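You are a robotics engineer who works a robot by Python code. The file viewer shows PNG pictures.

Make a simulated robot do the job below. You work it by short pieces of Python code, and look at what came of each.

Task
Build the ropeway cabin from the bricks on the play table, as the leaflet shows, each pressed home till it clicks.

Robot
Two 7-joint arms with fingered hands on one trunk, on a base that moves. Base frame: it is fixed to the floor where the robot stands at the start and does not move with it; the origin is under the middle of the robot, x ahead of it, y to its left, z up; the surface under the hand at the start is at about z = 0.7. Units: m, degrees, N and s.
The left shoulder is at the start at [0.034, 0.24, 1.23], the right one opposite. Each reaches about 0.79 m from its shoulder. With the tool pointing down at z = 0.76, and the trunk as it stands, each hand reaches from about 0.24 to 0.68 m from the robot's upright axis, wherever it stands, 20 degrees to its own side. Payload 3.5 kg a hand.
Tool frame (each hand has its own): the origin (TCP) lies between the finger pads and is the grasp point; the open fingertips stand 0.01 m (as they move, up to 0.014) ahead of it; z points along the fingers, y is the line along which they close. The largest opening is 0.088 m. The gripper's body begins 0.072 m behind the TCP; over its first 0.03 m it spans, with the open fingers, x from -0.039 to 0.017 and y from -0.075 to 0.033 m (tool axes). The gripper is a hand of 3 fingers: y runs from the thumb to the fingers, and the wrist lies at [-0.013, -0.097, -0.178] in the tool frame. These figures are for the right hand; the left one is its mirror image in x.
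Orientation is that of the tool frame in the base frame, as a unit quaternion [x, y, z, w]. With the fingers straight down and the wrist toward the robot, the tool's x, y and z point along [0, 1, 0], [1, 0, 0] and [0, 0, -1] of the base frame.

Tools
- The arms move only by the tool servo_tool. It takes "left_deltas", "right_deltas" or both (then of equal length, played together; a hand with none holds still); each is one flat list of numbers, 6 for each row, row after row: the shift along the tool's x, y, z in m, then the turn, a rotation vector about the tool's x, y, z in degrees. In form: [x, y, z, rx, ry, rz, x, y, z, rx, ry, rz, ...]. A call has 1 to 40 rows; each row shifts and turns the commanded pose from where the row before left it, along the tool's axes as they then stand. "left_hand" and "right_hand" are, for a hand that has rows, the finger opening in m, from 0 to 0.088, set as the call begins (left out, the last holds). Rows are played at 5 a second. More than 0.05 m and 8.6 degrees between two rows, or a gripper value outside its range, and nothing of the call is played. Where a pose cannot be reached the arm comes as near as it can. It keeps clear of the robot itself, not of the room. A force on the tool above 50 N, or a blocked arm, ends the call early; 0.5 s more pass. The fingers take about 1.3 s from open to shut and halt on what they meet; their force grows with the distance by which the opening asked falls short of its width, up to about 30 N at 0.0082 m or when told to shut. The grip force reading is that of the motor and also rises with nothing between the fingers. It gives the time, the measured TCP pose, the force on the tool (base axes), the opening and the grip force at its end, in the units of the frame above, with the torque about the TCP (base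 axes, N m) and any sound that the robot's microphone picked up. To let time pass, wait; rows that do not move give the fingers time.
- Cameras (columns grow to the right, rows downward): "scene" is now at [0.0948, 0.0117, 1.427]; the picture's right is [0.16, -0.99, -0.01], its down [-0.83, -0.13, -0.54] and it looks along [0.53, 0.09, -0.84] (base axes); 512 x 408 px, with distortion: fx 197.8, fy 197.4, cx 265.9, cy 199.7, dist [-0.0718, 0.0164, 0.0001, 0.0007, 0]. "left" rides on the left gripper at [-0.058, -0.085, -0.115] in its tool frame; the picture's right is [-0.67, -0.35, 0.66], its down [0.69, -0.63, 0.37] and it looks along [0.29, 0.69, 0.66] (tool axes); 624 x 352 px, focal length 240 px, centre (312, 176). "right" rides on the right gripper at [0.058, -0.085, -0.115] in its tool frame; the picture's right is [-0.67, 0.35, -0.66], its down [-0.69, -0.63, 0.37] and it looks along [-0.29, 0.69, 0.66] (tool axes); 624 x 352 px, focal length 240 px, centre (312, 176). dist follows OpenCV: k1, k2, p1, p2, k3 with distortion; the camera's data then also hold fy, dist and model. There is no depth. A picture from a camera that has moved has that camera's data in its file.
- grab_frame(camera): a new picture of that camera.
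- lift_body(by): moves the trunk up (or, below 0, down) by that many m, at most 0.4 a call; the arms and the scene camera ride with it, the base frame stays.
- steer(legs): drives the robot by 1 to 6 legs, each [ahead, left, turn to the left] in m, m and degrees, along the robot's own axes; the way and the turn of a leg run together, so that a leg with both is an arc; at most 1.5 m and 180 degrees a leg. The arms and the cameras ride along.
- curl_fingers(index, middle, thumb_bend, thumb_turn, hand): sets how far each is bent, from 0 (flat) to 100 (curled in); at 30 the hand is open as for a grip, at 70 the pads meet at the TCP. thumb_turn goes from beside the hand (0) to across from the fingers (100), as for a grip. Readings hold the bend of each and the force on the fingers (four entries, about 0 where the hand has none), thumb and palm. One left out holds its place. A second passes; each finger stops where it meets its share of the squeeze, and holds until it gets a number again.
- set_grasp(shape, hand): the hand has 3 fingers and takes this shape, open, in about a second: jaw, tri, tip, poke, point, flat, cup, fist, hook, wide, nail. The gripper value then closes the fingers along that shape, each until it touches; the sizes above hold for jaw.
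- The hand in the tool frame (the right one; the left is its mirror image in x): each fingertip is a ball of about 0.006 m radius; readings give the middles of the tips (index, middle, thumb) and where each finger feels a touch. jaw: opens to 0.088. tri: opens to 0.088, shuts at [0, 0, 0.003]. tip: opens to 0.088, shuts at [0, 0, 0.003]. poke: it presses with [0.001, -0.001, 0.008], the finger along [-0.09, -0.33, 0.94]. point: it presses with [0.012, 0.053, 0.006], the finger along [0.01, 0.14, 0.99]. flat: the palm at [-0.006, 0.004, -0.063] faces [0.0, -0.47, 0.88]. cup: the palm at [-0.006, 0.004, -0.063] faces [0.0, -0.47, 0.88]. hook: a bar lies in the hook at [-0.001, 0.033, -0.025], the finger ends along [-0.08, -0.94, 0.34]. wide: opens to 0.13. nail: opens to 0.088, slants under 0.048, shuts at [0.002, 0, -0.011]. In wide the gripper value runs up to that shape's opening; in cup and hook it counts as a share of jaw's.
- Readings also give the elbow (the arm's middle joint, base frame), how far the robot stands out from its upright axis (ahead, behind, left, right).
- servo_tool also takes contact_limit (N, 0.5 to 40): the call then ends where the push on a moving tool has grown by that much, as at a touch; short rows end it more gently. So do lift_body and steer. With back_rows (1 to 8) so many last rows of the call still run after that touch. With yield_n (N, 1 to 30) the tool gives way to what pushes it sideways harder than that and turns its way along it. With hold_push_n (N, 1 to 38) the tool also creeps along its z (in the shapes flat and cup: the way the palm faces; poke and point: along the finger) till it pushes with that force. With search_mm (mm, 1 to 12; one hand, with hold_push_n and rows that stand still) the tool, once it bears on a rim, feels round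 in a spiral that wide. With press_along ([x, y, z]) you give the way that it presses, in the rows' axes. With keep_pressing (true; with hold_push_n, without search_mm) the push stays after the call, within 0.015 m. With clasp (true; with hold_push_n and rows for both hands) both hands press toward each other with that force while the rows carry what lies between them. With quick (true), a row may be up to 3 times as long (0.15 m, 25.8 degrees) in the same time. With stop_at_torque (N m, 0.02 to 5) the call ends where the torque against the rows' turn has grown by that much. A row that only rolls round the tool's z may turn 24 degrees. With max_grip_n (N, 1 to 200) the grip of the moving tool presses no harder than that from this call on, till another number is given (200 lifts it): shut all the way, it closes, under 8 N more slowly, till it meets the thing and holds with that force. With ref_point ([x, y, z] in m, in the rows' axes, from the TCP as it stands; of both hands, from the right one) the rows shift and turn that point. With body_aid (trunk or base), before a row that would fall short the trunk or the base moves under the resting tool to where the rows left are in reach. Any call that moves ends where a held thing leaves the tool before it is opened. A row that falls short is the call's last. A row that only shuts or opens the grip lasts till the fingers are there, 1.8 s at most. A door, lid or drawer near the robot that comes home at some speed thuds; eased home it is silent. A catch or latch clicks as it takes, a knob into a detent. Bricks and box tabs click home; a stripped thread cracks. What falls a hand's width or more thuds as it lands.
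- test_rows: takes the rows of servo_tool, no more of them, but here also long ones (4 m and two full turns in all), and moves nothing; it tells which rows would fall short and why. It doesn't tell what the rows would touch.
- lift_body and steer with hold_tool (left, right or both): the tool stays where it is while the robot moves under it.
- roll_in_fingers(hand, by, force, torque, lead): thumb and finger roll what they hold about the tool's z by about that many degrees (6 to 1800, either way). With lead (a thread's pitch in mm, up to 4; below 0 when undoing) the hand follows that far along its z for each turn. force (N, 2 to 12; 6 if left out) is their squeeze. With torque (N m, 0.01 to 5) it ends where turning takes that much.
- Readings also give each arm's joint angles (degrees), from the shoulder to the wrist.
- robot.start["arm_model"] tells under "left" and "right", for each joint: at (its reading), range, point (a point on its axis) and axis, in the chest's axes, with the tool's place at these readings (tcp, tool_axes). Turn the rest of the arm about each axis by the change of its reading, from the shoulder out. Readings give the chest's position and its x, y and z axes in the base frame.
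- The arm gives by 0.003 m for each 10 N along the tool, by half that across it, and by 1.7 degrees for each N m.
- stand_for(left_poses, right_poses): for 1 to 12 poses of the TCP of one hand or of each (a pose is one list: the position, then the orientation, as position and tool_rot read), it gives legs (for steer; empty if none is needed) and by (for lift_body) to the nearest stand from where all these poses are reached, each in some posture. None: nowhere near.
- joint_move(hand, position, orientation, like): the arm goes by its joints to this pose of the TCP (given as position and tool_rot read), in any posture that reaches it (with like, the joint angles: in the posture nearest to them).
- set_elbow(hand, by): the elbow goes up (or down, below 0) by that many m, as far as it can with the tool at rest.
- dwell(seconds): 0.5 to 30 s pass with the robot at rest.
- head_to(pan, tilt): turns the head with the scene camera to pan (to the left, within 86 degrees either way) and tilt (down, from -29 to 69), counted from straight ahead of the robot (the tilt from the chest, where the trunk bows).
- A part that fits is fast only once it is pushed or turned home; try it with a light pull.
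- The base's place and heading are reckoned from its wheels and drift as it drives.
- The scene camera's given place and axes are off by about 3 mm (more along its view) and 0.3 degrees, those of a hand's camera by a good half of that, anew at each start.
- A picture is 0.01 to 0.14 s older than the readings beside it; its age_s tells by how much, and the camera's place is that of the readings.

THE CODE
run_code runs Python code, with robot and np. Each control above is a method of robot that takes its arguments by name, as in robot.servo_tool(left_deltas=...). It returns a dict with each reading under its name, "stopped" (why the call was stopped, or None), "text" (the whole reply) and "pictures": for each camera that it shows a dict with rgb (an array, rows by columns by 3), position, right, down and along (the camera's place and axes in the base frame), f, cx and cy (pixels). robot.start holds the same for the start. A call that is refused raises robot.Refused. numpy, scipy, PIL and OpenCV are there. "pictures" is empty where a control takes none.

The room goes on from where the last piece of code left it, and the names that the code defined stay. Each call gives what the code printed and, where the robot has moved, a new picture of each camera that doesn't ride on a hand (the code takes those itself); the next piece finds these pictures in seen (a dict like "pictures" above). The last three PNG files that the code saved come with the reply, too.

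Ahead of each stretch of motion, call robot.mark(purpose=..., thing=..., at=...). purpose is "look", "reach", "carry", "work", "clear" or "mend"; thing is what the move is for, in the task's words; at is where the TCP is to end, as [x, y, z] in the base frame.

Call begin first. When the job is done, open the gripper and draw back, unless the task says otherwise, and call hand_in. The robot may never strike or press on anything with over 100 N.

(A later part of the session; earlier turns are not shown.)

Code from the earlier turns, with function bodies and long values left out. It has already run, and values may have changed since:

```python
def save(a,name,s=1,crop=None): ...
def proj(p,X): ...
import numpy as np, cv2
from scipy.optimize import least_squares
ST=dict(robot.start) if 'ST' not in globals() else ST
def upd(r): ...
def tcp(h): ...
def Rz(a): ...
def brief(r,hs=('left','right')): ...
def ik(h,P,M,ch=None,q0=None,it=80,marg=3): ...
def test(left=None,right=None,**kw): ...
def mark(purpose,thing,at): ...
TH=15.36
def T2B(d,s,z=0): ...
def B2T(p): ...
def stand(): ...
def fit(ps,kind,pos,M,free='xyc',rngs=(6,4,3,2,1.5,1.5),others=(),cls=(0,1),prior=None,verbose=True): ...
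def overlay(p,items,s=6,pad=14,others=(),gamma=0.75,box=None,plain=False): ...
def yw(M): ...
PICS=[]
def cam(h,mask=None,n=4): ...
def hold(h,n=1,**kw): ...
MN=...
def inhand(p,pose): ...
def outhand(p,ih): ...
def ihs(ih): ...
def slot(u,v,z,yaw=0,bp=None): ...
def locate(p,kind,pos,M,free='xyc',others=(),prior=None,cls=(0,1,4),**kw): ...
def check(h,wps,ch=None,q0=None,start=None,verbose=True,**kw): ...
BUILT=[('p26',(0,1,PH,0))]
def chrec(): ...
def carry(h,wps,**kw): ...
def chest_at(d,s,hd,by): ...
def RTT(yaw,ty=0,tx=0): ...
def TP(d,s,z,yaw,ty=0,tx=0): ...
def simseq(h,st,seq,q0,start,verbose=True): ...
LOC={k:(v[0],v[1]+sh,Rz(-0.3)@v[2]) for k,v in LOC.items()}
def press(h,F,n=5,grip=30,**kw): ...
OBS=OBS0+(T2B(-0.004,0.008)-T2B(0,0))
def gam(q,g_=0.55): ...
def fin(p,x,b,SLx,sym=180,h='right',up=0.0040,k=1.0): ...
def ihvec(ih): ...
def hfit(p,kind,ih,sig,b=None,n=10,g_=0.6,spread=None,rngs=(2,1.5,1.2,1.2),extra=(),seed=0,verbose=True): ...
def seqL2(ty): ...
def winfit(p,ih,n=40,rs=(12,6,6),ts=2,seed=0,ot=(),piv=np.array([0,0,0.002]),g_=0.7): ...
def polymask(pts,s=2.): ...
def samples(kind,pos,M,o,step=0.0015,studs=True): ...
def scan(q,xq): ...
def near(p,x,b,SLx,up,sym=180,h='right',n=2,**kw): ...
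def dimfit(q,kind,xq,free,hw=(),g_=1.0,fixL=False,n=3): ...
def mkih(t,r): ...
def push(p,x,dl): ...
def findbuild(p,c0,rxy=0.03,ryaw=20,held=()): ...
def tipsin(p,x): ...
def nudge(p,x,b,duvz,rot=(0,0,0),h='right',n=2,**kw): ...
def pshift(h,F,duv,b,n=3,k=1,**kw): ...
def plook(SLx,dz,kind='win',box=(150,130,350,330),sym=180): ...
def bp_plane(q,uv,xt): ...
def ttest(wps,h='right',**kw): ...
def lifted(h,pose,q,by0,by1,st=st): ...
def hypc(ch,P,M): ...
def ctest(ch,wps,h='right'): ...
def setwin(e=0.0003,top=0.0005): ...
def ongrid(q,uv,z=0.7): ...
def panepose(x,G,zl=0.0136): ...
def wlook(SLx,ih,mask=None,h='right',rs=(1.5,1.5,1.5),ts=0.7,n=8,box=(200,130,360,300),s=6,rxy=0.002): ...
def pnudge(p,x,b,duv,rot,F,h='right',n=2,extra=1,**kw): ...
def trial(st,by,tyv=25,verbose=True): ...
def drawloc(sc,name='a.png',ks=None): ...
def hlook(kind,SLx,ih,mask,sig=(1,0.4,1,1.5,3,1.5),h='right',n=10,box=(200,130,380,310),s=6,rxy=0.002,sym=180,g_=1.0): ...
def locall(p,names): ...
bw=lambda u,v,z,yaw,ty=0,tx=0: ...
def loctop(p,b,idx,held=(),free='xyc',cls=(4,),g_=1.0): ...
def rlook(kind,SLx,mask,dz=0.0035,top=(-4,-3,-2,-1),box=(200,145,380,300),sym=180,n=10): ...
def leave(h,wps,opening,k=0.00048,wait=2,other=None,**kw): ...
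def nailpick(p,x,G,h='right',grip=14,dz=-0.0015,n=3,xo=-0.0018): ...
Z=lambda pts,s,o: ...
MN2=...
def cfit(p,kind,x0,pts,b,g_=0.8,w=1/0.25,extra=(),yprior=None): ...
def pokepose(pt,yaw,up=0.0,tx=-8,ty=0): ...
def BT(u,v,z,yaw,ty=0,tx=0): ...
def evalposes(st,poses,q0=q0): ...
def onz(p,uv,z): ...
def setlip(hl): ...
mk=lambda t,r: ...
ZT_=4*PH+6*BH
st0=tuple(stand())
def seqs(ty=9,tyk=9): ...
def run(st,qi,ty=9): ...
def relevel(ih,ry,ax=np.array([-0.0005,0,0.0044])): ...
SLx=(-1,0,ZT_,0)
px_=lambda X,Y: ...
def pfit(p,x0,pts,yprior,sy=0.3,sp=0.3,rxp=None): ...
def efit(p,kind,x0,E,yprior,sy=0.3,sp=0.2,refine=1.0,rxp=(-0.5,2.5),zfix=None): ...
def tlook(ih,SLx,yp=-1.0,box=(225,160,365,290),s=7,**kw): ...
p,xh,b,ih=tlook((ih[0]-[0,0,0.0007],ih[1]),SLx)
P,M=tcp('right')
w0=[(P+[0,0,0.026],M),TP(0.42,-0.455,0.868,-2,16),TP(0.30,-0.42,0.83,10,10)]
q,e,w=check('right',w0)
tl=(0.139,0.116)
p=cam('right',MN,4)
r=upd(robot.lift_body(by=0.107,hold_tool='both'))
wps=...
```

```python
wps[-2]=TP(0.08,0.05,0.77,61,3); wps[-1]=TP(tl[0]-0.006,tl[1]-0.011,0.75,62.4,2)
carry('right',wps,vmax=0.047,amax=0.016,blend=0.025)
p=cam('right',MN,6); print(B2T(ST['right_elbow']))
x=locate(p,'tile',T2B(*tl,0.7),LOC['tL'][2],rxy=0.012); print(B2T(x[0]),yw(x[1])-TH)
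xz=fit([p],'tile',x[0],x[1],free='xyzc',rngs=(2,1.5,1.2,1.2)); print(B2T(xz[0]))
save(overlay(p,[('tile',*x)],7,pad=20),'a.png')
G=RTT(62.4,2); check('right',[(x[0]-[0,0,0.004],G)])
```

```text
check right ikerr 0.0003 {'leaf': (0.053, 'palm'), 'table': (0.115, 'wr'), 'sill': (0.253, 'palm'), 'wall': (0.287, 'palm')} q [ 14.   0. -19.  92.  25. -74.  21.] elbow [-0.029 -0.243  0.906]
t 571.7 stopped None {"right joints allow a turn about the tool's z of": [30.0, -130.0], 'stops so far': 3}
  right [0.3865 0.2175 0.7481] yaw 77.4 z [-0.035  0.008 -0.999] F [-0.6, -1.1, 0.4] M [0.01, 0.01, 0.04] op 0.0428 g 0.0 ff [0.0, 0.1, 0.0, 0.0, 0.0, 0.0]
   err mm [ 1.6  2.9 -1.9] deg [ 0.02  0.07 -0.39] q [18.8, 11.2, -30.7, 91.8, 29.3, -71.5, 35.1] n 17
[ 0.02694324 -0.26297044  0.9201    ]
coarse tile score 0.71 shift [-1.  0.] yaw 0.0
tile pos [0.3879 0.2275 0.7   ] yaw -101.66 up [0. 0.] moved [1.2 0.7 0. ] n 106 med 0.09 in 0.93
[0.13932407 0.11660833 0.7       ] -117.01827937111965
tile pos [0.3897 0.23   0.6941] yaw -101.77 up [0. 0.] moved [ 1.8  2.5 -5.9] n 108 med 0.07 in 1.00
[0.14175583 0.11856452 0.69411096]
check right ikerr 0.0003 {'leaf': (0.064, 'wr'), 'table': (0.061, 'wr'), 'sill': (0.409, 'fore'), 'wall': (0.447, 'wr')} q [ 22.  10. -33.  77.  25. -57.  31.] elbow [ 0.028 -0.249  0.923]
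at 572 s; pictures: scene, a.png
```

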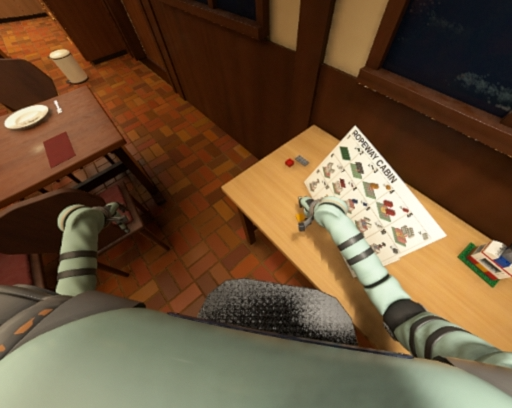

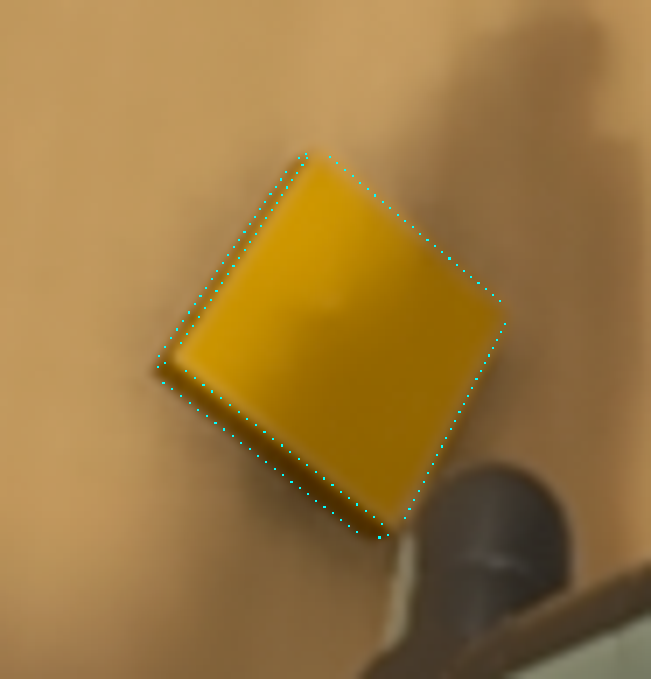

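```python
xk=(x[0]*0.85+xz[0]*0.15,x[1])
G=RTT(yw(x[1])-TH+180,2)
nailpick(p,xk,G,grip=14)
p=cam('right',MN2,6); ih0=inhand(p,xk); print(ihs(ih0))
xh=hfit(p,'tile',(ih0[0]*[1,0,1]+[0,-0.0009,0],ih0[1]),(2,0.4,1,1.5,2,2),n=10,g_=0.8); ih=inhand(p,xh); tipsin(p,xh)
save(overlay(p,[('tile',*xh)],7,pad=24),'a.png')
P,M=tcp('right'); q0=np.array(ST['right_joint angles'])
seq=[('back',[(P+[0,0,0.03],M),TP(0.085,0.04,0.772,60,6),TP(0.04,-0.06,0.785,55,10)]),('b2',[TP(0.06,-0.22,0.78,45,22)]),('b3',[TP(0.22,-0.375,0.82,18,20)]),('b4',[TP(0.42,-0.42,0.872,-5,23),BT(1.3,0,ZT_+0.014,-90,23.5)]),('pl',[BT(1,0,ZT_,-90,23.5)])]
simseq('right',(*st0,-0.025),seq,q0,(P,M));
```

```text
t 573.3 stopped None {"right joints allow a turn about the tool's z of": [40.0, -90.0], 'stops so far': 3}
  right [0.3857 0.2274 0.6959] yaw 78.5 z [-0.034  0.001 -0.999] F [0.6, -0.2, -1.0] M [-0.01, 0.04, -0.03] op 0.0428 g 0.1 ff [0.0, 0.1, 0.0, 0.0, 0.0, 0.0]
   err mm [-0.5 -2.3 -0.2] deg [-0.37 -0.08  0.28] q [22.6, 12.0, -36.5, 78.5, 26.2, -57.9, 34.3] n 6
t 574.1 stopped None {'left_mean force': [0.0, 0.59, -0.06], 'right_mean force': [-0.64, -0.3, 2.02], 'right_touch': [[0.0028, 0.0258, -0.0046], None, [-0.0027, -0.0248, -0.0042]], "right joints allow a turn about the tool's z of": [30.0, -90.0], 'stops so far': 3}
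  right [0.3854 0.2277 0.6966] yaw 78.5 z [-0.032  0.001 -0.999] F [-0.1, -0.6, 4.3] M [-0.08, -0.02, -0.04] op 0.043 g 0.0 ff [0.7, 0.0, 0.0, 0.0, 3.3, 0.0]
t 575.2 stopped None {'left_mean force': [-0.31, 0.18, -0.04], 'right_mean force': [0.08, 0.29, 2.29], 'right_touch': [[0.0009, 0.0138, -0.0108], None, [0.0012, -0.0166, -0.01]], "right joints allow a turn about the tool's z of": [30.0, -90.0], 'stops so far': 3}
  right [0.3857 0.2272 0.6962] yaw 78.5 z [-0.032  0.001 -0.999] F [0.2, -0.6, -0.1] M [-0.04, 0.01, 0.04] op 0.0284 g 13.9 ff [2.8, 0.0, 0.0, 0.1, 3.0, 0.0]
[[0.0018, 0.0176, -0.0108], [-0.0067, -0.0027, -0.0402], [0.0017, -0.0228, -0.0118]] [[0.0009, 0.0138, -0.0108], None, [0.0012, -0.0166, -0.01]]
inhand [-2.3 -0.2 -3. ] rot [-0.2 -1.9  0. ]
  held 0.680 [-1.8 -0.9 -2.9 -0.2 -2.6 -0.5]
  held 0.680 [-1.8 -0.9 -2.9 -0.2 -2.6 -0.5]
  held 0.680 [-1.8 -0.9 -3.  -0.3 -2.6 -0.5]
tips [[-18.6, -3.1, 7.9], [1.7, 6.5, 37.0], [21.8, -3.3, 9.1]] touch [[-14.8, -2.2, 7.9], None, [15.6, -2.8, 7.2]]
back   e 0.000 {'leaf': (0.07, 'wr'), 'sill': (0.414, 'fore'), 'wall': (0.449, 'wr')} [-13.  27. -30. 130.  29. -73.  45.] el [-0.06 -0.44  0.94] reach 0.30
b2     e 0.000 {'leaf': (0.053, 'palm'), 'sill': (0.462, 'wr'), 'wall': (0.513, 'wr')} [-39.  54. -14. 129.  42. -29.  35.] el [-0.06 -0.58  1.07] reach 0.30
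b3     e 0.000 {'leaf': (0.057, 'palm'), 'sill': (0.32, 'palm'), 'wall': (0.357, 'palm')} [-54.  72.   8. 113.  58.  -8.  43.] el [-0.02 -0.6   1.18] reach 0.37
b4     e 0.000 {'leaf': (0.145, 'cam'), 'sill': (0.095, 'wr'), 'wall': (0.103, 'palm')} [ 38.  93. -91.  63.  29.  16. 116.] el [ 0.17 -0.48  1.21] reach 0.53
pl     e 0.000 {'leaf': (0.218, 'cam'), 'sill': (0.098, 'wr'), 'wall': (0.103, 'palm')} [ 35.  90. -89.  60.  31.  17. 114.] el [ 0.17 -0.48  1.19] reach 0.54
at 575 s; pictures: scene, a.png
```

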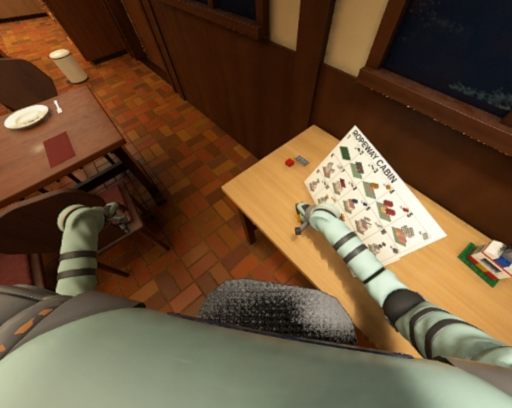

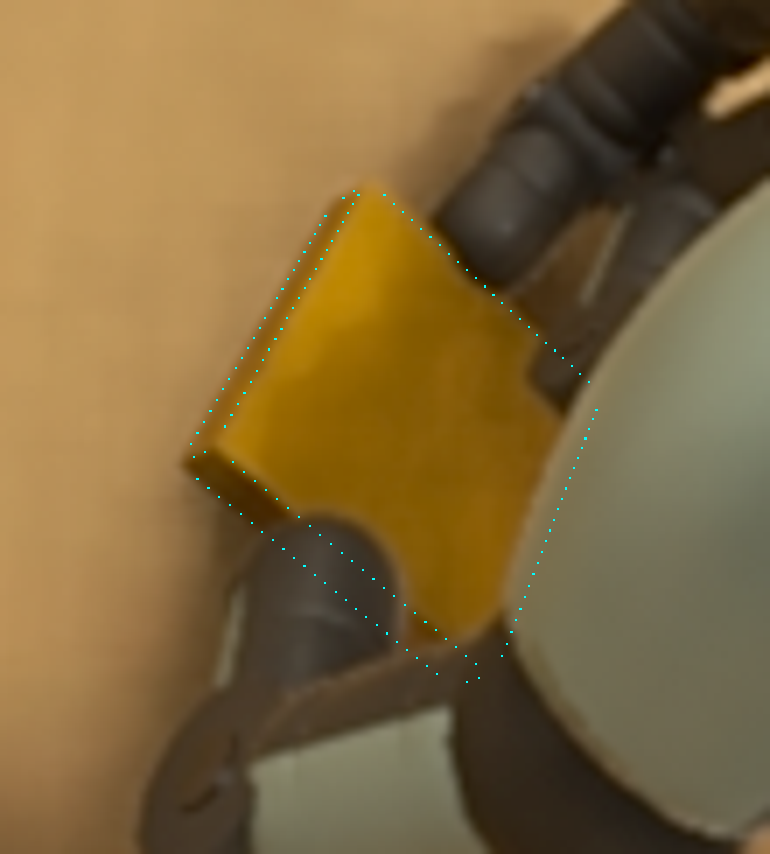

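```python
P,M=tcp('right'); v=[float(t) for t in M.T@np.array([0,0,-1.0])]
hold('right',4,hold_push_n=3.5,press_along=v); print(ST['right_fingertips'],ST.get('right_touch'))
p=cam('right',MN2,6)
xh=hfit(p,'tile',ih,(2,0.4,1,1.5,2,2),n=10,g_=0.8); ih=inhand(p,xh); tipsin(p,xh)
save(overlay(p,[('tile',*xh)],7,pad=24),'a.png')
```

```text
t 576.3 stopped None {'left_mean force': [-0.07, -0.01, -0.02], 'right_mean force': [0.19, -0.76, 3.93], 'right_touch': [[0.0002, 0.0151, -0.007], None, [-0.0009, -0.0174, -0.0077]], "right joints allow a turn about the tool's z of": [30.0, -90.0], 'stops so far': 3}
  right [0.3852 0.2276 0.6965] yaw 78.5 z [-0.034  0.001 -0.999] F [-0.9, 0.7, 4.3] M [-0.04, -0.01, 0.04] op 0.0263 g 13.9 ff [14.3, 0.0, 0.1, 0.0, 14.6, 0.0]
[[0.002, 0.0188, -0.0097], [-0.0067, -0.0028, -0.0485], [0.0009, -0.0214, -0.0101]] [[0.0002, 0.0151, -0.007], None, [-0.0009, -0.0174, -0.0077]]
  held 0.689 [-1.1 -0.7 -3.2  1.8 -2.3 -0.7]
  held 0.689 [-1.1 -0.7 -3.2  1.8 -2.3 -0.7]
  held 0.685 [-1.  -0.7 -3.1  1.1 -3.1  0.8]
tips [[-19.3, -2.6, 7.2], [3.6, 7.3, 45.0], [20.9, -2.0, 6.4]] touch [[-15.7, -1.0, 4.4], None, [16.8, -0.3, 4.0]]
at 576 s; pictures: scene, a.png
```

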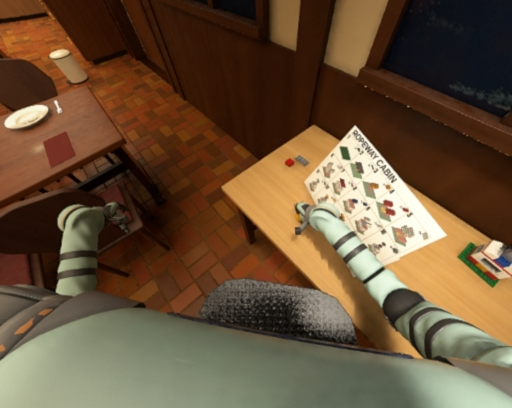

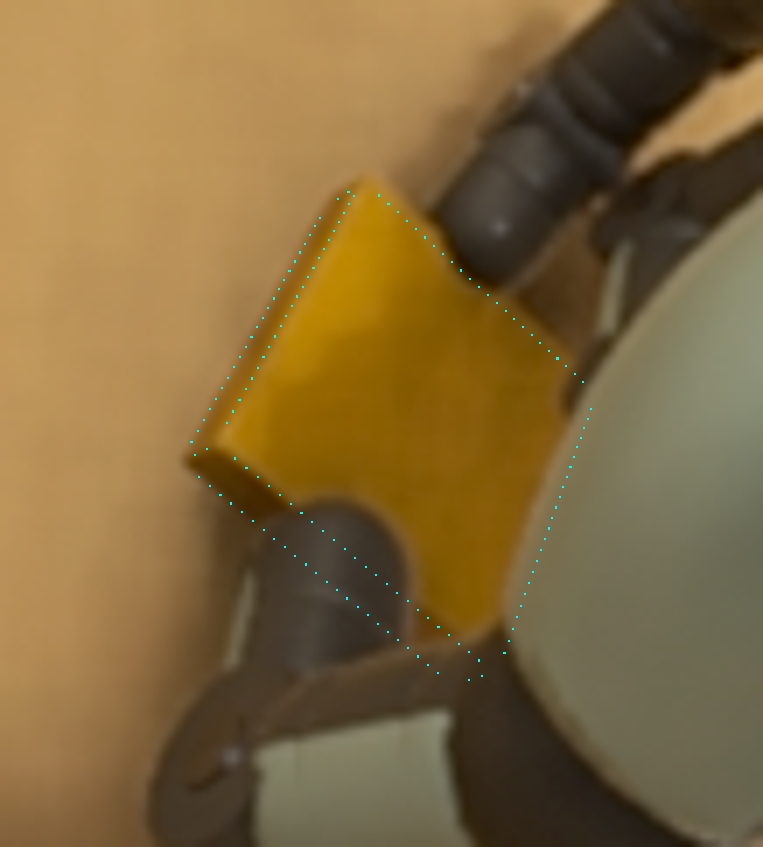

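```python
P,M=tcp('right')
wps=[(P+[0,0,0.03],M),TP(0.09,0.045,0.772,60,5),TP(0.04,-0.06,0.785,55,9),TP(0.06,-0.22,0.78,45,21),TP(0.27,-0.39,0.83,12,9)]
SLx=(1,0,ZT_,0)
mark('carry','second yellow tile',[float(t) for t in slot(*SLx)[0]])
carry('right',wps,vmax=0.045,amax=0.010,blend=0.025,wmax=8)
print(B2T(ST['right_elbow']))
p=cam('right',MN2,4); save(overlay(p,[('tile',*outhand(p,mk((-2.9,-1,-1),(-1,-26,0))))],7,pad=24),'a.png')
```

```text
check right ikerr 0.0002 {'leaf': (0.053, 'palm'), 'table': (0.071, 'wr'), 'sill': (0.273, 'palm'), 'wall': (0.311, 'palm')} q [-45.  64.  15. 113.  53. -35.  54.] elbow [-0.028 -0.594  1.133]
t 579.0 stopped stopped in row 12 (right hand): the held thing left the tool; the commanded pose is now the measured one {"right joints allow a turn about the tool's z of": [60.0, -40.0], 'stops so far': 3, 'stopped in row 12 (right hand)': 'the held thing left the tool; the commanded pose is now the measured one'}
  right [ 0.3765 -0.0606  0.7792] yaw 64.5 z [-0.252  0.132 -0.959] F [-0.1, -0.4, -0.1] M [-0.01, -0.01, -0.01] op 0.0015 g 0.2 ff [0.1, 0.0, 0.1, 0.0, 0.0, 0.0]
   err mm [-271.6  165.8  -50.8] deg [ 5.79  5.07 37.08] q [-29.7, 43.3, -20.0, 132.9, 34.4, -48.5, 40.8] n 20
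[-0.06522186 -0.53808439  1.01      ]
at 579 s; pictures: scene, a.png
```

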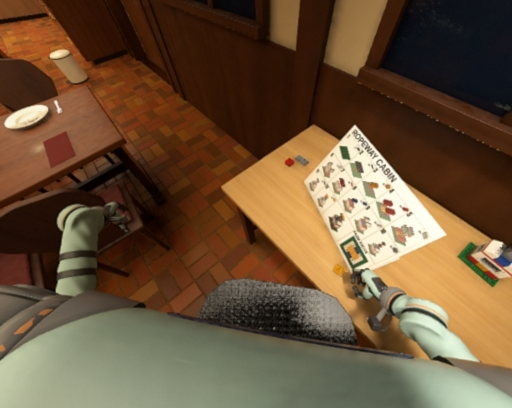

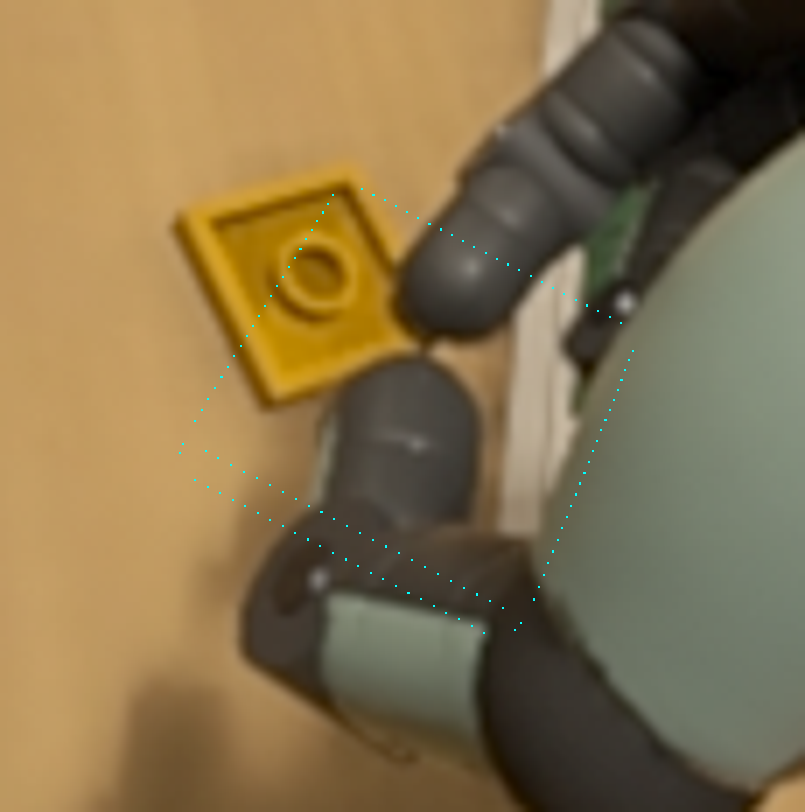

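```python
p=cam('right',None,8); save(p['rgb'],'b.png',2)
p['mask']=polymask([(585,440),(582,385),(610,345),(660,310),(700,270),(760,250),(880,278),(1010,368),(1248,268),(1248,704),(925,704),(805,485),(700,570),(600,600),(545,545),(545,500),(570,470),(570,430)])
print(B2T(tcp('right')[0]))
print(seen['scene']['rgb'].shape)
save(np.ascontiguousarray(seen['scene']['rgb'][230:310,300:400]),'a.png',8)
```

```text
[ 0.05199972 -0.15816385  0.7792    ]
(408, 512, 3)
at 579 s; pictures: b.png, a.png
```

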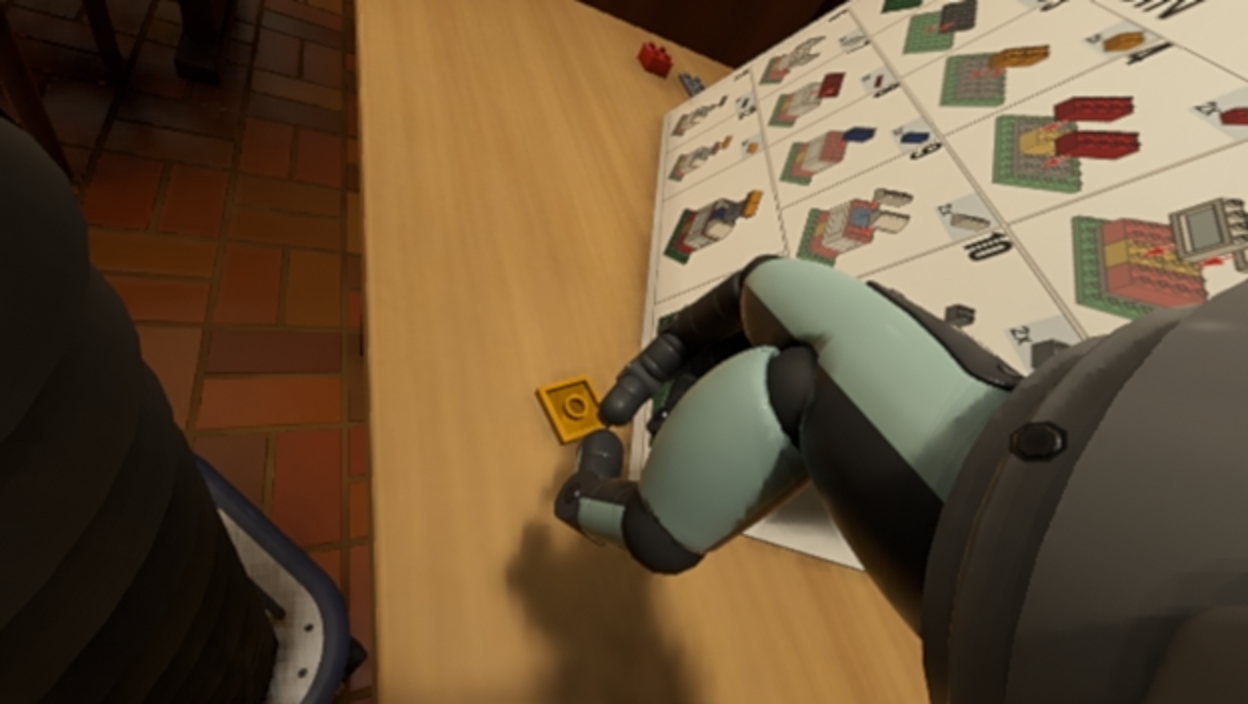

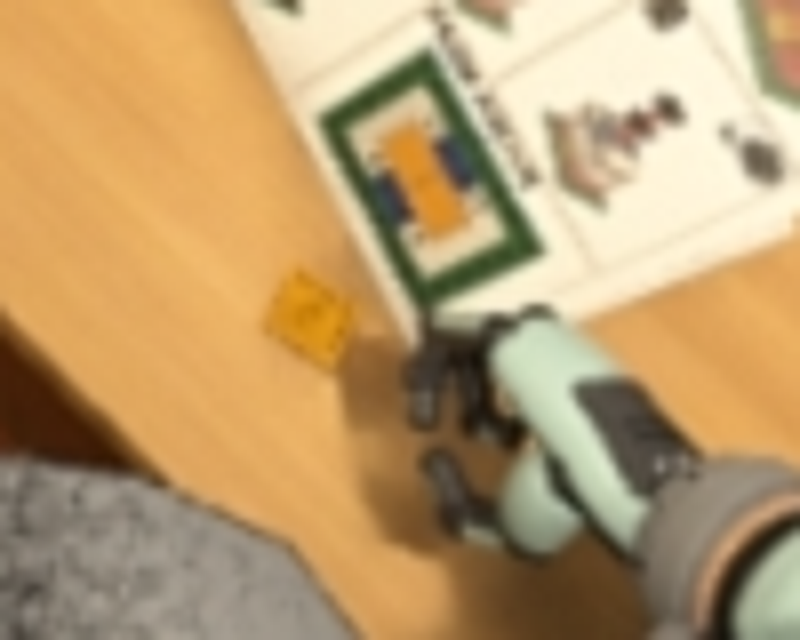

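```python
def onz2(p,uv,z):
    s=least_squares(lambda v:proj(p,np.array([[v[0],v[1],z]]))[0]-np.array(uv),p['tcp'][:2]); return np.r_[s.x,z]
cs=[onz2(p,np.array(q)/2-0.5,0.7064) for q in [(538,388),(587,375),(611,427),(565,443)]]
for c in cs: print(B2T(c).round(4))
c0=np.mean(cs,0)*[1,1,0]+[0,0,0.7]; a0=np.degrees(np.arctan2(*(cs[1]-cs[0])[[1,0]])); print(a0-TH)
x=locate(p,'tile',c0,Rz(a0),rxy=0.004); print(B2T(x[0]),yw(x[1])-TH)
save(overlay(p,[('tile',*x)],10,pad=16),'a.png')
for q in [(664,115),(647,290),(627,470),(748,535),(865,570)]: print(q,B2T(onz2(p,np.array(q)/2-0.5,0.701)).round(3))
for q in [(357,10),(368,340),(378,690)]: print('edge',B2T(onz2(p,np.array(q)/2-0.5,0.70)).round(3))
ob=np.array([B2T(o) for o in OBS]); lo=ob[ob[:,2]<0.705]; print(lo[::max(1,len(lo)//14)].round(3))
```

```text
[ 0.0706 -0.0972  0.7064]
[ 0.1005 -0.0898  0.7064]
[ 0.1059 -0.1217  0.7064]
[ 0.0782 -0.1282  0.7064]
13.811659442408562
coarse tile score 0.49 shift [-1.  1.] yaw 0.0
tile pos [ 0.3975 -0.0038  0.7   ] yaw 29.02 up [0. 0.] moved [-0.6 -1.1  0. ] n 71 med 0.00 in 0.99
[ 0.08726952 -0.10891857  0.7       ] 13.664503799993057
(664, 115) [0.285 0.24  0.701]
(647, 290) [ 0.169 -0.018  0.701]
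(627, 470) [ 0.111 -0.144  0.701]
(748, 535) [ 0.173 -0.188  0.701]
(865, 570) [ 0.25  -0.222  0.701]
edge [-0.006  0.245  0.7  ]
edge [-0.005 -0.066  0.7  ]
edge [-0.005 -0.206  0.7  ]
[[ 0.283  0.227  0.703]
 [ 0.262  0.182  0.703]
 [ 0.241  0.137  0.703]
 [ 0.22   0.091  0.703]
 [ 0.199  0.046  0.703]
 [ 0.178  0.001  0.703]
 [ 0.157 -0.045  0.703]
 [ 0.136 -0.09   0.703]
 [ 0.115 -0.136  0.703]
 [ 0.276  0.148  0.703]
 [ 0.335  0.12   0.703]
 [ 0.395  0.092  0.703]
 [ 0.162 -0.096  0.703]
 [ 0.222 -0.124  0.703]
 [ 0.282 -0.152  0.703]]
at 579 s; pictures: a.png
```

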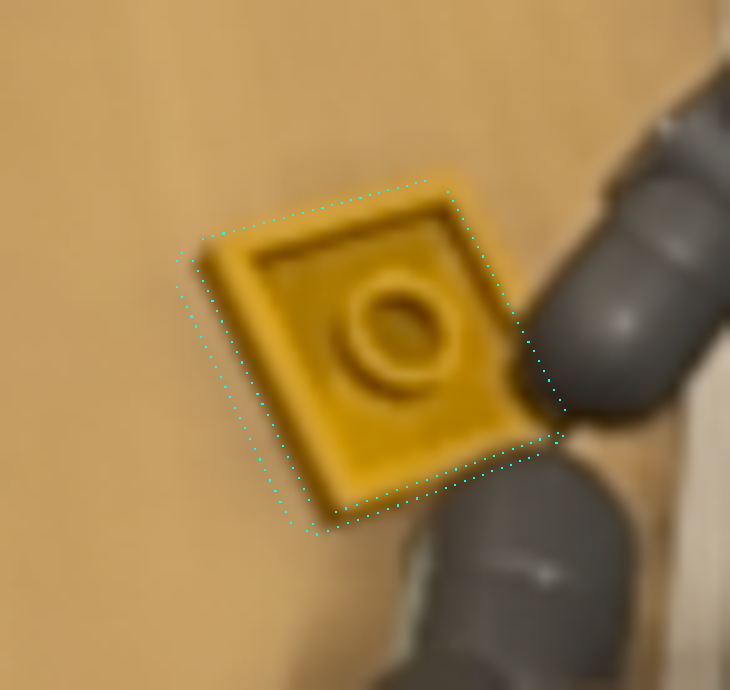

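```python
last=None
for i,q in enumerate(PICS):
    s_=q.get('st'); h_=q.get('h')
    if not s_: continue
    if s_.get(h_+'_shape')=='nail' and s_.get(h_+'_gripper_force',0)>1:
        key=(s_['time_s'])
        if key==last: continue
        last=key
        z=q['M'][:,2]; xx=q['M'][:,0]
        print(i,h_[0],s_['time_s'],'z%.3f'%s_[h_+'_position'][2],'ty %.0f'%np.degrees(np.arcsin(xx[2])),'op',s_[h_+'_opening'],'g',s_[h_+'_gripper_force'],[s_[h_+'_finger forces'][k] for k in (0,4)],(np.array(s_[h_+'_fingertips'])[[0,2]]*1000).round(1).tolist(),[None if t is None else (np.array(t)*1000).round(1).tolist() for t in s_.get(h_+'_touch',[])][::2],s_[h_+'_bend'])
```

```text
6 r 26.5 z0.696 ty 0 op 0.0281 g 5.4 [4.3, 1.7] [[0.6, 18.8, -9.4], [0.7, -21.5, -11.0]] [[3.6, 14.7, -7.0], [1.5, -16.6, -10.3]] [70.0, 93.0, 45.0, 100.0]
7 r 27.7 z0.721 ty -0 op 0.0255 g 5.7 [6.5, 6.7] [[2.2, 18.4, -10.4], [2.1, -20.7, -10.4]] [[0.2, 14.5, -6.1], [-1.0, -16.4, -5.0]] [70.0, 99.0, 50.0, 100.0]
8 r 31.6 z0.717 ty 4 op 0.0246 g 6.0 [8.0, 6.0] [[2.2, 18.4, -10.4], [1.0, -20.2, -10.9]] [[0.8, 14.9, -5.6], [-2.0, -16.4, -4.9]] [70.0, 100.0, 50.0, 100.0]
20 r 68.7 z0.696 ty -0 op 0.0279 g 4.7 [6.1, 4.5] [[1.6, 18.9, -11.4], [1.3, -21.1, -12.1]] [[2.1, 15.4, -8.5], [1.4, -17.1, -11.4]] [70.0, 97.0, 50.0, 100.0]
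21 r 72.8 z0.720 ty 0 op 0.0251 g 4.5 [5.2, 4.7] [[1.8, 18.4, -10.2], [0.6, -21.5, -10.6]] [[-1.8, 14.9, -6.6], [-2.1, -16.8, -5.6]] [70.0, 98.0, 50.0, 100.0]
22 r 74.4 z0.711 ty 16 op 0.0251 g 4.3 [9.8, 5.6] [[1.8, 18.4, -10.2], [0.6, -21.5, -10.6]] [[1.4, 16.2, -5.9], [-1.5, -17.6, -4.5]] [70.0, 98.0, 50.0, 100.0]
47 l 148.1 z0.695 ty 5 op 0.0271 g 5.5 [8.1, 7.1] [[-1.6, 18.7, -11.6], [-1.4, -20.2, -10.6]] [[-2.4, 15.4, -6.6], [0.3, -17.2, -8.3]] [70.0, 97.0, 50.0, 100.0]
51 l 155.8 z0.695 ty -0 op 0.0293 g 12.2 [2.6, 1.3] [[-1.0, 19.4, -11.4], [-0.9, -22.7, -11.2]] [[-2.8, 15.2, -7.0], [-1.0, -17.6, -9.5]] [70.0, 93.0, 45.0, 100.0]
52 l 156.6 z0.695 ty -0 op 0.0265 g 14.0 [12.6, 13.1] [[-2.1, 19.7, -11.1], [-0.6, -21.3, -11.5]] [[0.5, 14.8, -7.7], [0.6, -16.7, -7.7]] [70.0, 98.0, 50.0, 100.0]
53 l 157.3 z0.709 ty -0 op 0.026 g 14.0 [12.0, 11.9] [[-1.9, 18.3, -10.5], [-0.6, -21.3, -11.5]] [[0.0, 15.2, -7.4], [0.8, -17.3, -7.5]] [70.0, 100.0, 50.0, 100.0]
54 l 159.3 z0.707 ty 0 op 0.0255 g 14.1 [11.3, 11.8] [[-1.9, 18.3, -10.5], [-0.6, -21.3, -11.5]] [[0.7, 14.4, -6.0], [1.6, -16.7, -5.6]] [70.0, 100.0, 50.0, 100.0]
55 l 162.3 z0.707 ty 0 op 0.0253 g 14.5 [12.5, 12.9] [[-1.0, 17.5, -10.6], [-2.3, -20.7, -11.5]] [[-0.1, 15.2, -6.4], [1.5, -16.7, -4.8]] [70.0, 100.0, 50.0, 100.0]
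56 l 163.4 z0.699 ty 0 op 0.0254 g 13.9 [12.7, 13.3] [[-1.0, 17.5, -10.6], [-2.3, -20.7, -11.5]] [[1.2, 15.2, -7.1], [1.2, -16.9, -4.2]] [70.0, 100.0, 50.0, 100.0]
59 l 172.1 z0.729 ty -0 op 0.0622 g 11.8 [11.0, 11.0] [[0.2, 35.9, -2.8], [0.2, -36.1, -1.7]] [[-0.1, 31.4, -3.2], [-0.5, -31.9, -1.9]] [47.0, 97.0, 38.0, 100.0]
60 l 175.9 z0.735 ty 5 op 0.0621 g 12.2 [10.6, 10.6] [[0.4, 33.6, -2.7], [-1.1, -36.3, -1.3]] [[-0.2, 31.5, -3.5], [-0.8, -31.3, -2.7]] [47.0, 100.0, 38.0, 100.0]
133 r 384.8 z0.697 ty 13 op 0.0256 g 13.4 [13.7, 15.4] [[2.1, 17.6, -9.6], [0.8, -21.0, -10.8]] [[-0.3, 15.0, -7.0], [-1.0, -16.5, -7.3]] [70.0, 100.0, 50.0, 100.0]
134 r 387.6 z0.778 ty 13 op 0.0237 g 14.0 [13.0, 12.7] [[2.1, 17.6, -10.1], [2.1, -21.4, -11.5]] [[-1.7, 14.6, -6.3], [-1.5, -17.6, -5.0]] [71.0, 100.0, 50.0, 100.0]
135 r 388.5 z0.775 ty 17 op 0.0236 g 14.1 [13.0, 13.0] [[2.1, 17.6, -10.1], [1.2, -20.9, -10.3]] [[-0.9, 14.7, -5.1], [-2.4, -16.7, -4.9]] [70.0, 100.0, 50.0, 100.0]
136 r 389.2 z0.776 ty 18 op 0.0236 g 13.6 [12.9, 12.8] [[2.1, 17.6, -10.1], [1.2, -20.9, -10.3]] [[-1.1, 14.9, -5.1], [-2.1, -17.3, -4.7]] [70.0, 100.0, 50.0, 100.0]
137 r 390.1 z0.774 ty 18 op 0.0244 g 14.2 [16.3, 16.4] [[2.9, 17.9, -9.8], [1.2, -20.9, -10.3]] [[-1.4, 15.7, -6.8], [-1.7, -16.8, -5.0]] [71.0, 100.0, 50.0, 100.0]
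138 r 391.5 z0.771 ty 17 op 0.027 g 26.6 [32.4, 36.7] [[2.0, 18.2, -10.8], [1.9, -20.7, -11.8]] [[-0.5, 14.8, -6.5], [-0.2, -16.9, -6.4]] [71.0, 100.0, 50.0, 100.0]
139 r 393.2 z0.771 ty 17 op 0.0256 g 15.8 [16.6, 17.9] [[2.0, 18.2, -10.8], [0.6, -21.1, -10.8]] [[-0.8, 14.8, -6.8], [-0.7, -17.4, -5.2]] [70.0, 100.0, 50.0, 100.0]
140 r 394.6 z0.768 ty 18 op 0.0274 g 26.3 [29.4, 36.2] [[3.8, 18.4, -11.7], [2.5, -21.2, -13.1]] [[-0.8, 14.9, -6.5], [-0.1, -16.3, -6.8]] [70.0, 100.0, 50.0, 100.0]
141 r 395.7 z0.764 ty 17 op 0.0282 g 30.0 [45.6, 39.5] [[3.6, 18.2, -12.2], [2.2, -22.3, -11.0]] [[0.4, 13.8, -9.5], [2.9, -20.4, -9.2]] [72.0, 100.0, 49.0, 100.0]
143 r 403.9 z0.696 ty 17 op 0.0253 g 13.3 [13.7, 15.4] [[2.6, 17.8, -9.2], [0.7, -21.5, -10.6]] [[-0.2, 14.0, -6.6], [-1.9, -16.5, -7.7]] [70.0, 99.0, 50.0, 100.0]
144 r 407.3 z0.785 ty 18 op 0.0245 g 6.6 [8.4, 7.1] [[2.6, 17.8, -9.2], [1.9, -20.2, -11.3]] [[1.1, 15.0, -5.3], [-1.5, -16.0, -5.0]] [70.0, 100.0, 50.0, 100.0]
145 r 409.0 z0.777 ty 23 op 0.0241 g 6.2 [7.7, 6.5] [[2.6, 17.8, -9.2], [1.6, -20.4, -11.1]] [[1.5, 14.8, -4.6], [-2.4, -16.2, -4.9]] [70.0, 100.0, 50.0, 100.0]
146 r 409.6 z0.777 ty 22 op 0.0241 g 7.0 [7.9, 6.4] [[2.6, 17.8, -9.2], [1.6, -20.4, -11.1]] [[1.2, 14.5, -4.7], [-2.1, -15.7, -5.4]] [70.0, 100.0, 50.0, 100.0]
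147 r 411.3 z0.775 ty 21 op 0.0243 g 13.4 [15.4, 10.4] [[2.6, 17.8, -9.2], [1.6, -20.4, -11.1]] [[1.0, 16.4, -5.7], [-2.5, -15.8, -4.6]] [70.0, 100.0, 50.0, 100.0]
207 r 539.8 z0.696 ty 9 op 0.026 g 13.7 [14.4, 15.7] [[1.5, 18.3, -11.0], [0.4, -21.4, -11.0]] [[-0.6, 14.8, -6.4], [0.0, -17.2, -6.9]] [70.0, 100.0, 50.0, 100.0]
208 r 542.8 z0.850 ty 14 op 0.0237 g 14.0 [13.0, 12.4] [[1.6, 18.1, -9.8], [0.9, -20.6, -10.3]] [[-0.9, 14.6, -4.5], [-2.3, -16.2, -5.4]] [70.0, 100.0, 50.0, 100.0]
209 r 543.9 z0.842 ty 22 op 0.0233 g 14.1 [13.8, 12.5] [[1.6, 18.1, -9.8], [0.9, -20.6, -10.3]] [[-1.4, 14.7, -5.2], [-1.0, -15.7, -4.8]] [70.0, 100.0, 50.0, 100.0]
210 r 545.5 z0.838 ty 24 op 0.0237 g 14.1 [17.1, 13.1] [[1.6, 18.1, -9.8], [0.9, -20.6, -10.3]] [[0.5, 15.7, -5.4], [-2.5, -15.8, -5.4]] [70.0, 100.0, 50.0, 100.0]
211 r 547.0 z0.834 ty 24 op 0.0256 g 21.5 [42.0, 24.5] [[2.3, 18.1, -11.1], [1.2, -21.2, -11.0]] [[0.2, 15.6, -7.3], [-2.0, -16.9, -4.9]] [71.0, 100.0, 50.0, 100.0]
213 r 554.9 z0.696 ty 5 op 0.0254 g 13.8 [13.7, 14.7] [[1.5, 17.9, -9.4], [1.7, -20.7, -11.2]] [[-0.5, 15.1, -9.1], [0.0, -17.3, -7.3]] [70.0, 100.0, 50.0, 100.0]
214 r 558.4 z0.853 ty 13 op 0.0239 g 14.1 [12.5, 12.2] [[2.5, 16.6, -10.1], [1.7, -20.7, -11.2]] [[-0.8, 14.4, -5.3], [-2.0, -16.8, -3.1]] [71.0, 100.0, 50.0, 100.0]
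215 r 559.6 z0.846 ty 24 op 0.0239 g 14.4 [12.5, 12.1] [[2.5, 16.6, -10.1], [1.7, -20.7, -11.2]] [[-1.2, 15.0, -5.7], [-2.3, -17.4, -4.4]] [71.0, 100.0, 50.0, 100.0]
216 r 560.6 z0.844 ty 24 op 0.0239 g 14.4 [15.0, 12.6] [[2.5, 16.6, -10.1], [1.7, -20.7, -11.2]] [[-1.1, 15.4, -4.6], [-1.6, -16.5, -4.3]] [71.0, 100.0, 50.0, 100.0]
217 r 562.4 z0.840 ty 24 op 0.0254 g 20.9 [28.9, 23.1] [[1.2, 18.2, -10.8], [1.7, -20.7, -11.2]] [[-2.2, 14.5, -5.6], [-0.8, -16.9, -5.7]] [70.0, 100.0, 50.0, 100.0]
220 r 575.2 z0.696 ty 2 op 0.0284 g 13.9 [2.8, 3.0] [[1.8, 17.6, -10.8], [1.7, -22.8, -11.8]] [[0.9, 13.8, -10.8], [1.2, -16.6, -10.0]] [70.0, 94.0, 46.0, 100.0]
221 r 576.3 z0.697 ty 2 op 0.0263 g 13.9 [14.3, 14.6] [[2.0, 18.8, -9.7], [0.9, -21.4, -10.1]] [[0.2, 15.1, -7.0], [-0.9, -17.4, -7.7]] [70.0, 100.0, 50.0, 100.0]
at 579 s; pictures: none, as the robot has not moved
```

```python
ct=T2B(0.0895,-0.1085,0.7)
n_l=np.array([-0.797,0.367,0.479]); P0l=np.array([0.111,-0.144,0.70])
HP=np.array([(x_,y_,z_) for x_ in (-0.039,0.017) for y_ in (-0.075,0.033) for z_ in (-0.072,-0.102)]+[(-0.024,0.036,-0.03),(0.012,0.04,-0.03),(0.008,-0.045,-0.035),(-0.008,-0.045,-0.035),(-0.008,0.012,-0.005),(-0.024,-0.044,-0.06)])
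OBT=np.array([B2T(o) for o in OBS])
def leafd(P,M):
    W=np.array([B2T(P+M@q) for q in HP]); d=np.linalg.norm(W[:,None]-OBT[None],axis=2).min(1); i=d.argmin(); return round(d[i],3),HP[i].tolist()
for yaw_,ty_,tx_ in [(50,0,0),(50,-8,0),(35,0,0),(35,0,-10),(35,0,10),(50,-5,10),(20,0,10)]:
    Pm=(ct+[0,0,0.002],RTT(yaw_,ty_,tx_)); print(yaw_,ty_,tx_,Pm[1][:,2].round(2),leafd(*Pm),[leafd(*TP(d_,s_,0.702,yaw_,ty_,tx_))[0] for d_,s_ in [(0.072,-0.135),(0.066,-0.17),(0.07,-0.21),(0.08,-0.26)]])
wps=[TP(0.075,-0.115,0.75,45,5),TP(0.0895,-0.1085,0.72,40,0),TP(0.0895,-0.1085,0.702,40,0),TP(0.070,-0.135,0.702,40,0),TP(0.066,-0.18,0.702,40,3),TP(0.08,-0.26,0.702,40,8),TP(0.12,-0.45,0.702,40,8)]
check('right',wps); print(test(right=wps)['text'][:300])
```

```text
50 0 0 [ 0.  0. -1.] (np.float64(0.017), [-0.024, 0.036, -0.03]) [np.float64(0.02), np.float64(0.013), np.float64(0.034), np.float64(0.066)]
50 -8 0 [ 0.13 -0.06 -0.99] (np.float64(0.022), [-0.024, 0.036, -0.03]) [np.float64(0.026), np.float64(0.018), np.float64(0.035), np.float64(0.065)]
35 0 0 [ 0.  0. -1.] (np.float64(0.011), [-0.024, 0.036, -0.03]) [np.float64(0.016), np.float64(0.014), np.float64(0.03), np.float64(0.068)]
35 0 -10 [ 0.11  0.13 -0.98] (np.float64(0.016), [-0.024, 0.036, -0.03]) [np.float64(0.02), np.float64(0.022), np.float64(0.037), np.float64(0.072)]
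35 0 10 [-0.11 -0.13 -0.98] (np.float64(0.007), [-0.024, 0.036, -0.03]) [np.float64(0.01), np.float64(0.01), np.float64(0.024), np.float64(0.059)]
50 -5 10 [ 0.01 -0.19 -0.98] (np.float64(0.015), [-0.024, 0.036, -0.03]) [np.float64(0.019), np.float64(0.011), np.float64(0.028), np.float64(0.061)]
20 0 10 [-0.14 -0.1  -0.98] (np.float64(0.007), [-0.024, 0.036, -0.03]) [np.float64(0.007), np.float64(0.017), np.float64(0.027), np.float64(0.061)]
check right ikerr 0.0003 {'leaf': (0.018, 'palm'), 'table': (0.064, 'wr'), 'sill': (0.451, 'wr'), 'wall': (0.462, 'palm')} q [-48.  65. -15.  95.  13.  13.  41.] elbow [-0.043 -0.596  1.135]
14 rows: every row is in reach
right fingertips at the last pose, as now bent (base frame): [[0.522, -0.319, 0.712], [0.529, -0.333, 0.74], [0.514, -0.332, 0.713]]
every row is in reach
right fingertips at the last pose, as now bent (base frame): [[0.522, -0.319, 0.712], [0.529, -0.333, 0.74], [0.514, -0.332, 0.713]]
at 579 s; pictures: scene
```

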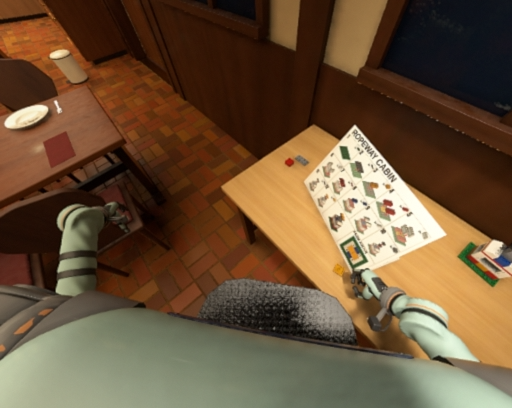

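```python
P,M=tcp('right'); q0=np.array(ST['right_joint angles']); stH=(*st0,-0.025)
ql=ik('right',P,M,ch=chest_at(*stH),q0=np.array([-35,20,0,130,55,-60,15.]),it=200); print(ql[0].round(),B2T(ql[2][3]).round(3))
def flipseq(d_,s_,yaw_):
    return [('on',[TP(0.08,-0.115,0.745,48,0,-6),TP(0.0895,-0.1085,0.702,48,-5,-8)]),('drag',[TP(0.068,-0.135,0.702,48,-5,-8),TP(0.062,-0.18,0.702,48,-3,-8),TP(0.075,-0.26,0.702,48,3,-5)]),('drag2',[TP(d_,s_,0.702,48,8,0)]),
      ('pick',[TP(d_,s_,0.72,yaw_,15),TP(d_,s_,0.697,yaw_,25)]),('f0',[TP(d_,s_,0.722,yaw_,0)]),('f40',[TP(d_,s_,0.722,yaw_,-40)]),('f73',[TP(d_,s_,0.716,yaw_,-73)])]
for d_,s_,yaw_ in [(0.095,-0.42,55),(0.095,-0.52,55),(0.08,-0.45,85),(0.095,-0.36,55)]:
    print(d_,s_,yaw_); simseq('right',stH,flipseq(d_,s_,yaw_),ql[0],(P,M))
    Pf,Mf=TP(d_,s_,0.716,yaw_,-73); print('  cam',B2T(Pf+Mf@np.array([0.058,-0.085,-0.115])).round(3),'wr',B2T(Pf+Mf@np.array([-0.013,-0.097,-0.178])).round(3))
```

```text
[-35.  18.  -6. 132.  50. -63.  13.] [-0.169 -0.475  0.971]
0.095 -0.42 55
on     e 0.000 {'leaf': (0.031, 'palm'), 'sill': (0.473, 'wr'), 'wall': (0.508, 'palm')} [-29.   1. -12. 113.   8. -42.   3.] el [-0.2  -0.39  0.94] reach 0.37
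drag   e 0.000 {'leaf': (0.031, 'palm'), 'sill': (0.499, 'wr'), 'wall': (0.513, 'palm')} [-42.  32. -10. 116.  32. -25.   5.] el [-0.15 -0.53  1.02] reach 0.36
drag2  e 0.000 {'leaf': (0.075, 'palm'), 'sill': (0.467, 'fore'), 'wall': (0.488, 'palm')} [-44.  72. -27. 100.  44.  16.   7.] el [-0.01 -0.59  1.15] reach 0.42
pick   e 0.000 {'leaf': (0.212, 'palm'), 'sill': (0.414, 'fore'), 'wall': (0.462, 'wr')} [-18.  80. -60.  85.  18.  43.  35.] el [ 0.07 -0.56  1.14] reach 0.47
f0     e 0.000 {'leaf': (0.206, 'palm'), 'sill': (0.417, 'fore'), 'wall': (0.465, 'wr')} [-52.  69. -16. 107.  50.   8.  -8.] el [-0.04 -0.6   1.16] reach 0.40
f40    e 0.000 {'leaf': (0.195, 'palm'), 'sill': (0.467, 'wr'), 'wall': (0.497, 'palm')} [-56.  12.   8. 113.  14.  -6. -39.] el [-0.27 -0.49  1.04] reach 0.37
f73    e 0.000 {'leaf': (0.192, 'palm'), 'sill': (0.52, 'palm'), 'wall': (0.526, 'palm')} [-47. -13.  20.  94. -13.  34. -72.] el [-0.29 -0.37  0.99] reach 0.44
  cam [-0.058 -0.417  0.694] wr [-0.097 -0.404  0.78 ]
0.095 -0.52 55
on     e 0.000 {'leaf': (0.031, 'palm'), 'sill': (0.473, 'wr'), 'wall': (0.508, 'palm')} [-29.   1. -12. 113.   8. -42.   3.] el [-0.2  -0.39  0.94] reach 0.37
drag   e 0.000 {'leaf': (0.031, 'palm'), 'sill': (0.499, 'wr'), 'wall': (0.513, 'palm')} [-42.  32. -10. 116.  32. -25.   5.] el [-0.15 -0.53  1.02] reach 0.36
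drag2  e 0.000 {'leaf': (0.077, 'palm'), 'sill': (0.464, 'fore'), 'wall': (0.488, 'palm')} [-42.  77. -39.  83.  29.  40.  15.] el [ 0.01 -0.59  1.16] reach 0.48
pick   e 0.000 {'leaf': (0.31, 'palm'), 'sill': (0.422, 'fore'), 'wall': (0.462, 'wr')} [-23.  75. -57.  63.   2.  65.  35.] el [ 0.04 -0.56  1.12] reach 0.53
f0     e 0.000 {'leaf': (0.303, 'palm'), 'sill': (0.424, 'fore'), 'wall': (0.465, 'wr')} [-50.  78. -30.  90.  35.  35.   1.] el [ 0.   -0.59  1.18] reach 0.46
f40    e 0.000 {'leaf': (0.291, 'palm'), 'sill': (0.467, 'wr'), 'wall': (0.497, 'palm')} [-61.  30.   6. 100.  35.  13. -51.] el [-0.22 -0.56  1.1 ] reach 0.42
f73    e 0.000 {'leaf': (0.288, 'palm'), 'sill': (0.52, 'palm'), 'wall': (0.526, 'palm')} [-51.   8.  13.  84.  11.  44. -82.] el [-0.26 -0.47  1.02] reach 0.47
  cam [-0.058 -0.517  0.694] wr [-0.097 -0.504  0.78 ]
0.08 -0.45 85
on     e 0.000 {'leaf': (0.031, 'palm'), 'sill': (0.473, 'wr'), 'wall': (0.508, 'palm')} [-29.   1. -12. 113.   8. -42.   3.] el [-0.2  -0.39  0.94] reach 0.37
drag   e 0.000 {'leaf': (0.031, 'palm'), 'sill': (0.499, 'wr'), 'wall': (0.513, 'palm')} [-42.  32. -10. 116.  32. -25.   5.] el [-0.15 -0.53  1.02] reach 0.36
drag2  e 0.000 {'leaf': (0.076, 'palm'), 'sill': (0.48, 'fore'), 'wall': (0.503, 'palm')} [-46.  73. -29.  97.  40.  23.   8.] el [-0.01 -0.59  1.15] reach 0.43
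pick   e 0.000 {'leaf': (0.236, 'palm'), 'sill': (0.375, 'fore'), 'wall': (0.417, 'fore')} [ -7.  81. -70.  77. -15.  55.  37.] el [ 0.09 -0.54  1.13] reach 0.49
f0     e 0.000 {'leaf': (0.237, 'palm'), 'sill': (0.377, 'fore'), 'wall': (0.422, 'fore')} [-37.  86. -41.  98.  17.  30.   1.] el [ 0.05 -0.57  1.18] reach 0.43
f40    e 0.000 {'leaf': (0.237, 'palm'), 'sill': (0.438, 'fore'), 'wall': (0.495, 'wr')} [-59.  47.  -8. 100.  14.  27. -47.] el [-0.15 -0.59  1.12] reach 0.42
f73    e 0.000 {'leaf': (0.247, 'palm'), 'sill': (0.538, 'wr'), 'wall': (0.557, 'palm')} [-52.  24.  -2.  80.  -6.  61. -80.] el [-0.21 -0.53  1.04] reach 0.49
  cam [-0.054 -0.524  0.694] wr [-0.094 -0.532  0.78 ]
0.095 -0.36 55
on     e 0.000 {'leaf': (0.031, 'palm'), 'sill': (0.473, 'wr'), 'wall': (0.508, 'palm')} [-29.   1. -12. 113.   8. -42.   3.] el [-0.2  -0.39  0.94] reach 0.37
drag   e 0.000 {'leaf': (0.031, 'palm'), 'sill': (0.499, 'wr'), 'wall': (0.513, 'palm')} [-42.  32. -10. 116.  32. -25.   5.] el [-0.15 -0.53  1.02] reach 0.36
drag2  e 0.000 {'leaf': (0.076, 'palm'), 'sill': (0.467, 'fore'), 'wall': (0.488, 'palm')} [-44.  61. -17. 107.  49.  -3.   5.] el [-0.05 -0.59  1.11] reach 0.40
pick   e 0.000 {'leaf': (0.154, 'palm'), 'sill': (0.408, 'fore'), 'wall': (0.462, 'wr')} [-11.  81. -65.  94.  30.  32.  30.] el [ 0.08 -0.54  1.13] reach 0.44
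f0     e 0.000 {'leaf': (0.148, 'palm'), 'sill': (0.411, 'fore'), 'wall': (0.465, 'wr')} [-49.  54.  -7. 114.  52. -13. -10.] el [-0.09 -0.59  1.11] reach 0.37
f40    e 0.000 {'leaf': (0.139, 'palm'), 'sill': (0.467, 'wr'), 'wall': (0.497, 'palm')} [-53.   4.   5. 117.   0. -13. -30.] el [-0.28 -0.45  1.02] reach 0.36
f73    e 0.000 {'leaf': (0.135, 'palm'), 'sill': (0.52, 'palm'), 'wall': (0.526, 'palm')} [-45. -21.  18.  97. -18.  32. -75.] el [-0.29 -0.32  0.99] reach 0.43
  cam [-0.058 -0.357  0.694] wr [-0.097 -0.344  0.78 ]
at 579 s; pictures: none, as the robot has not moved
```

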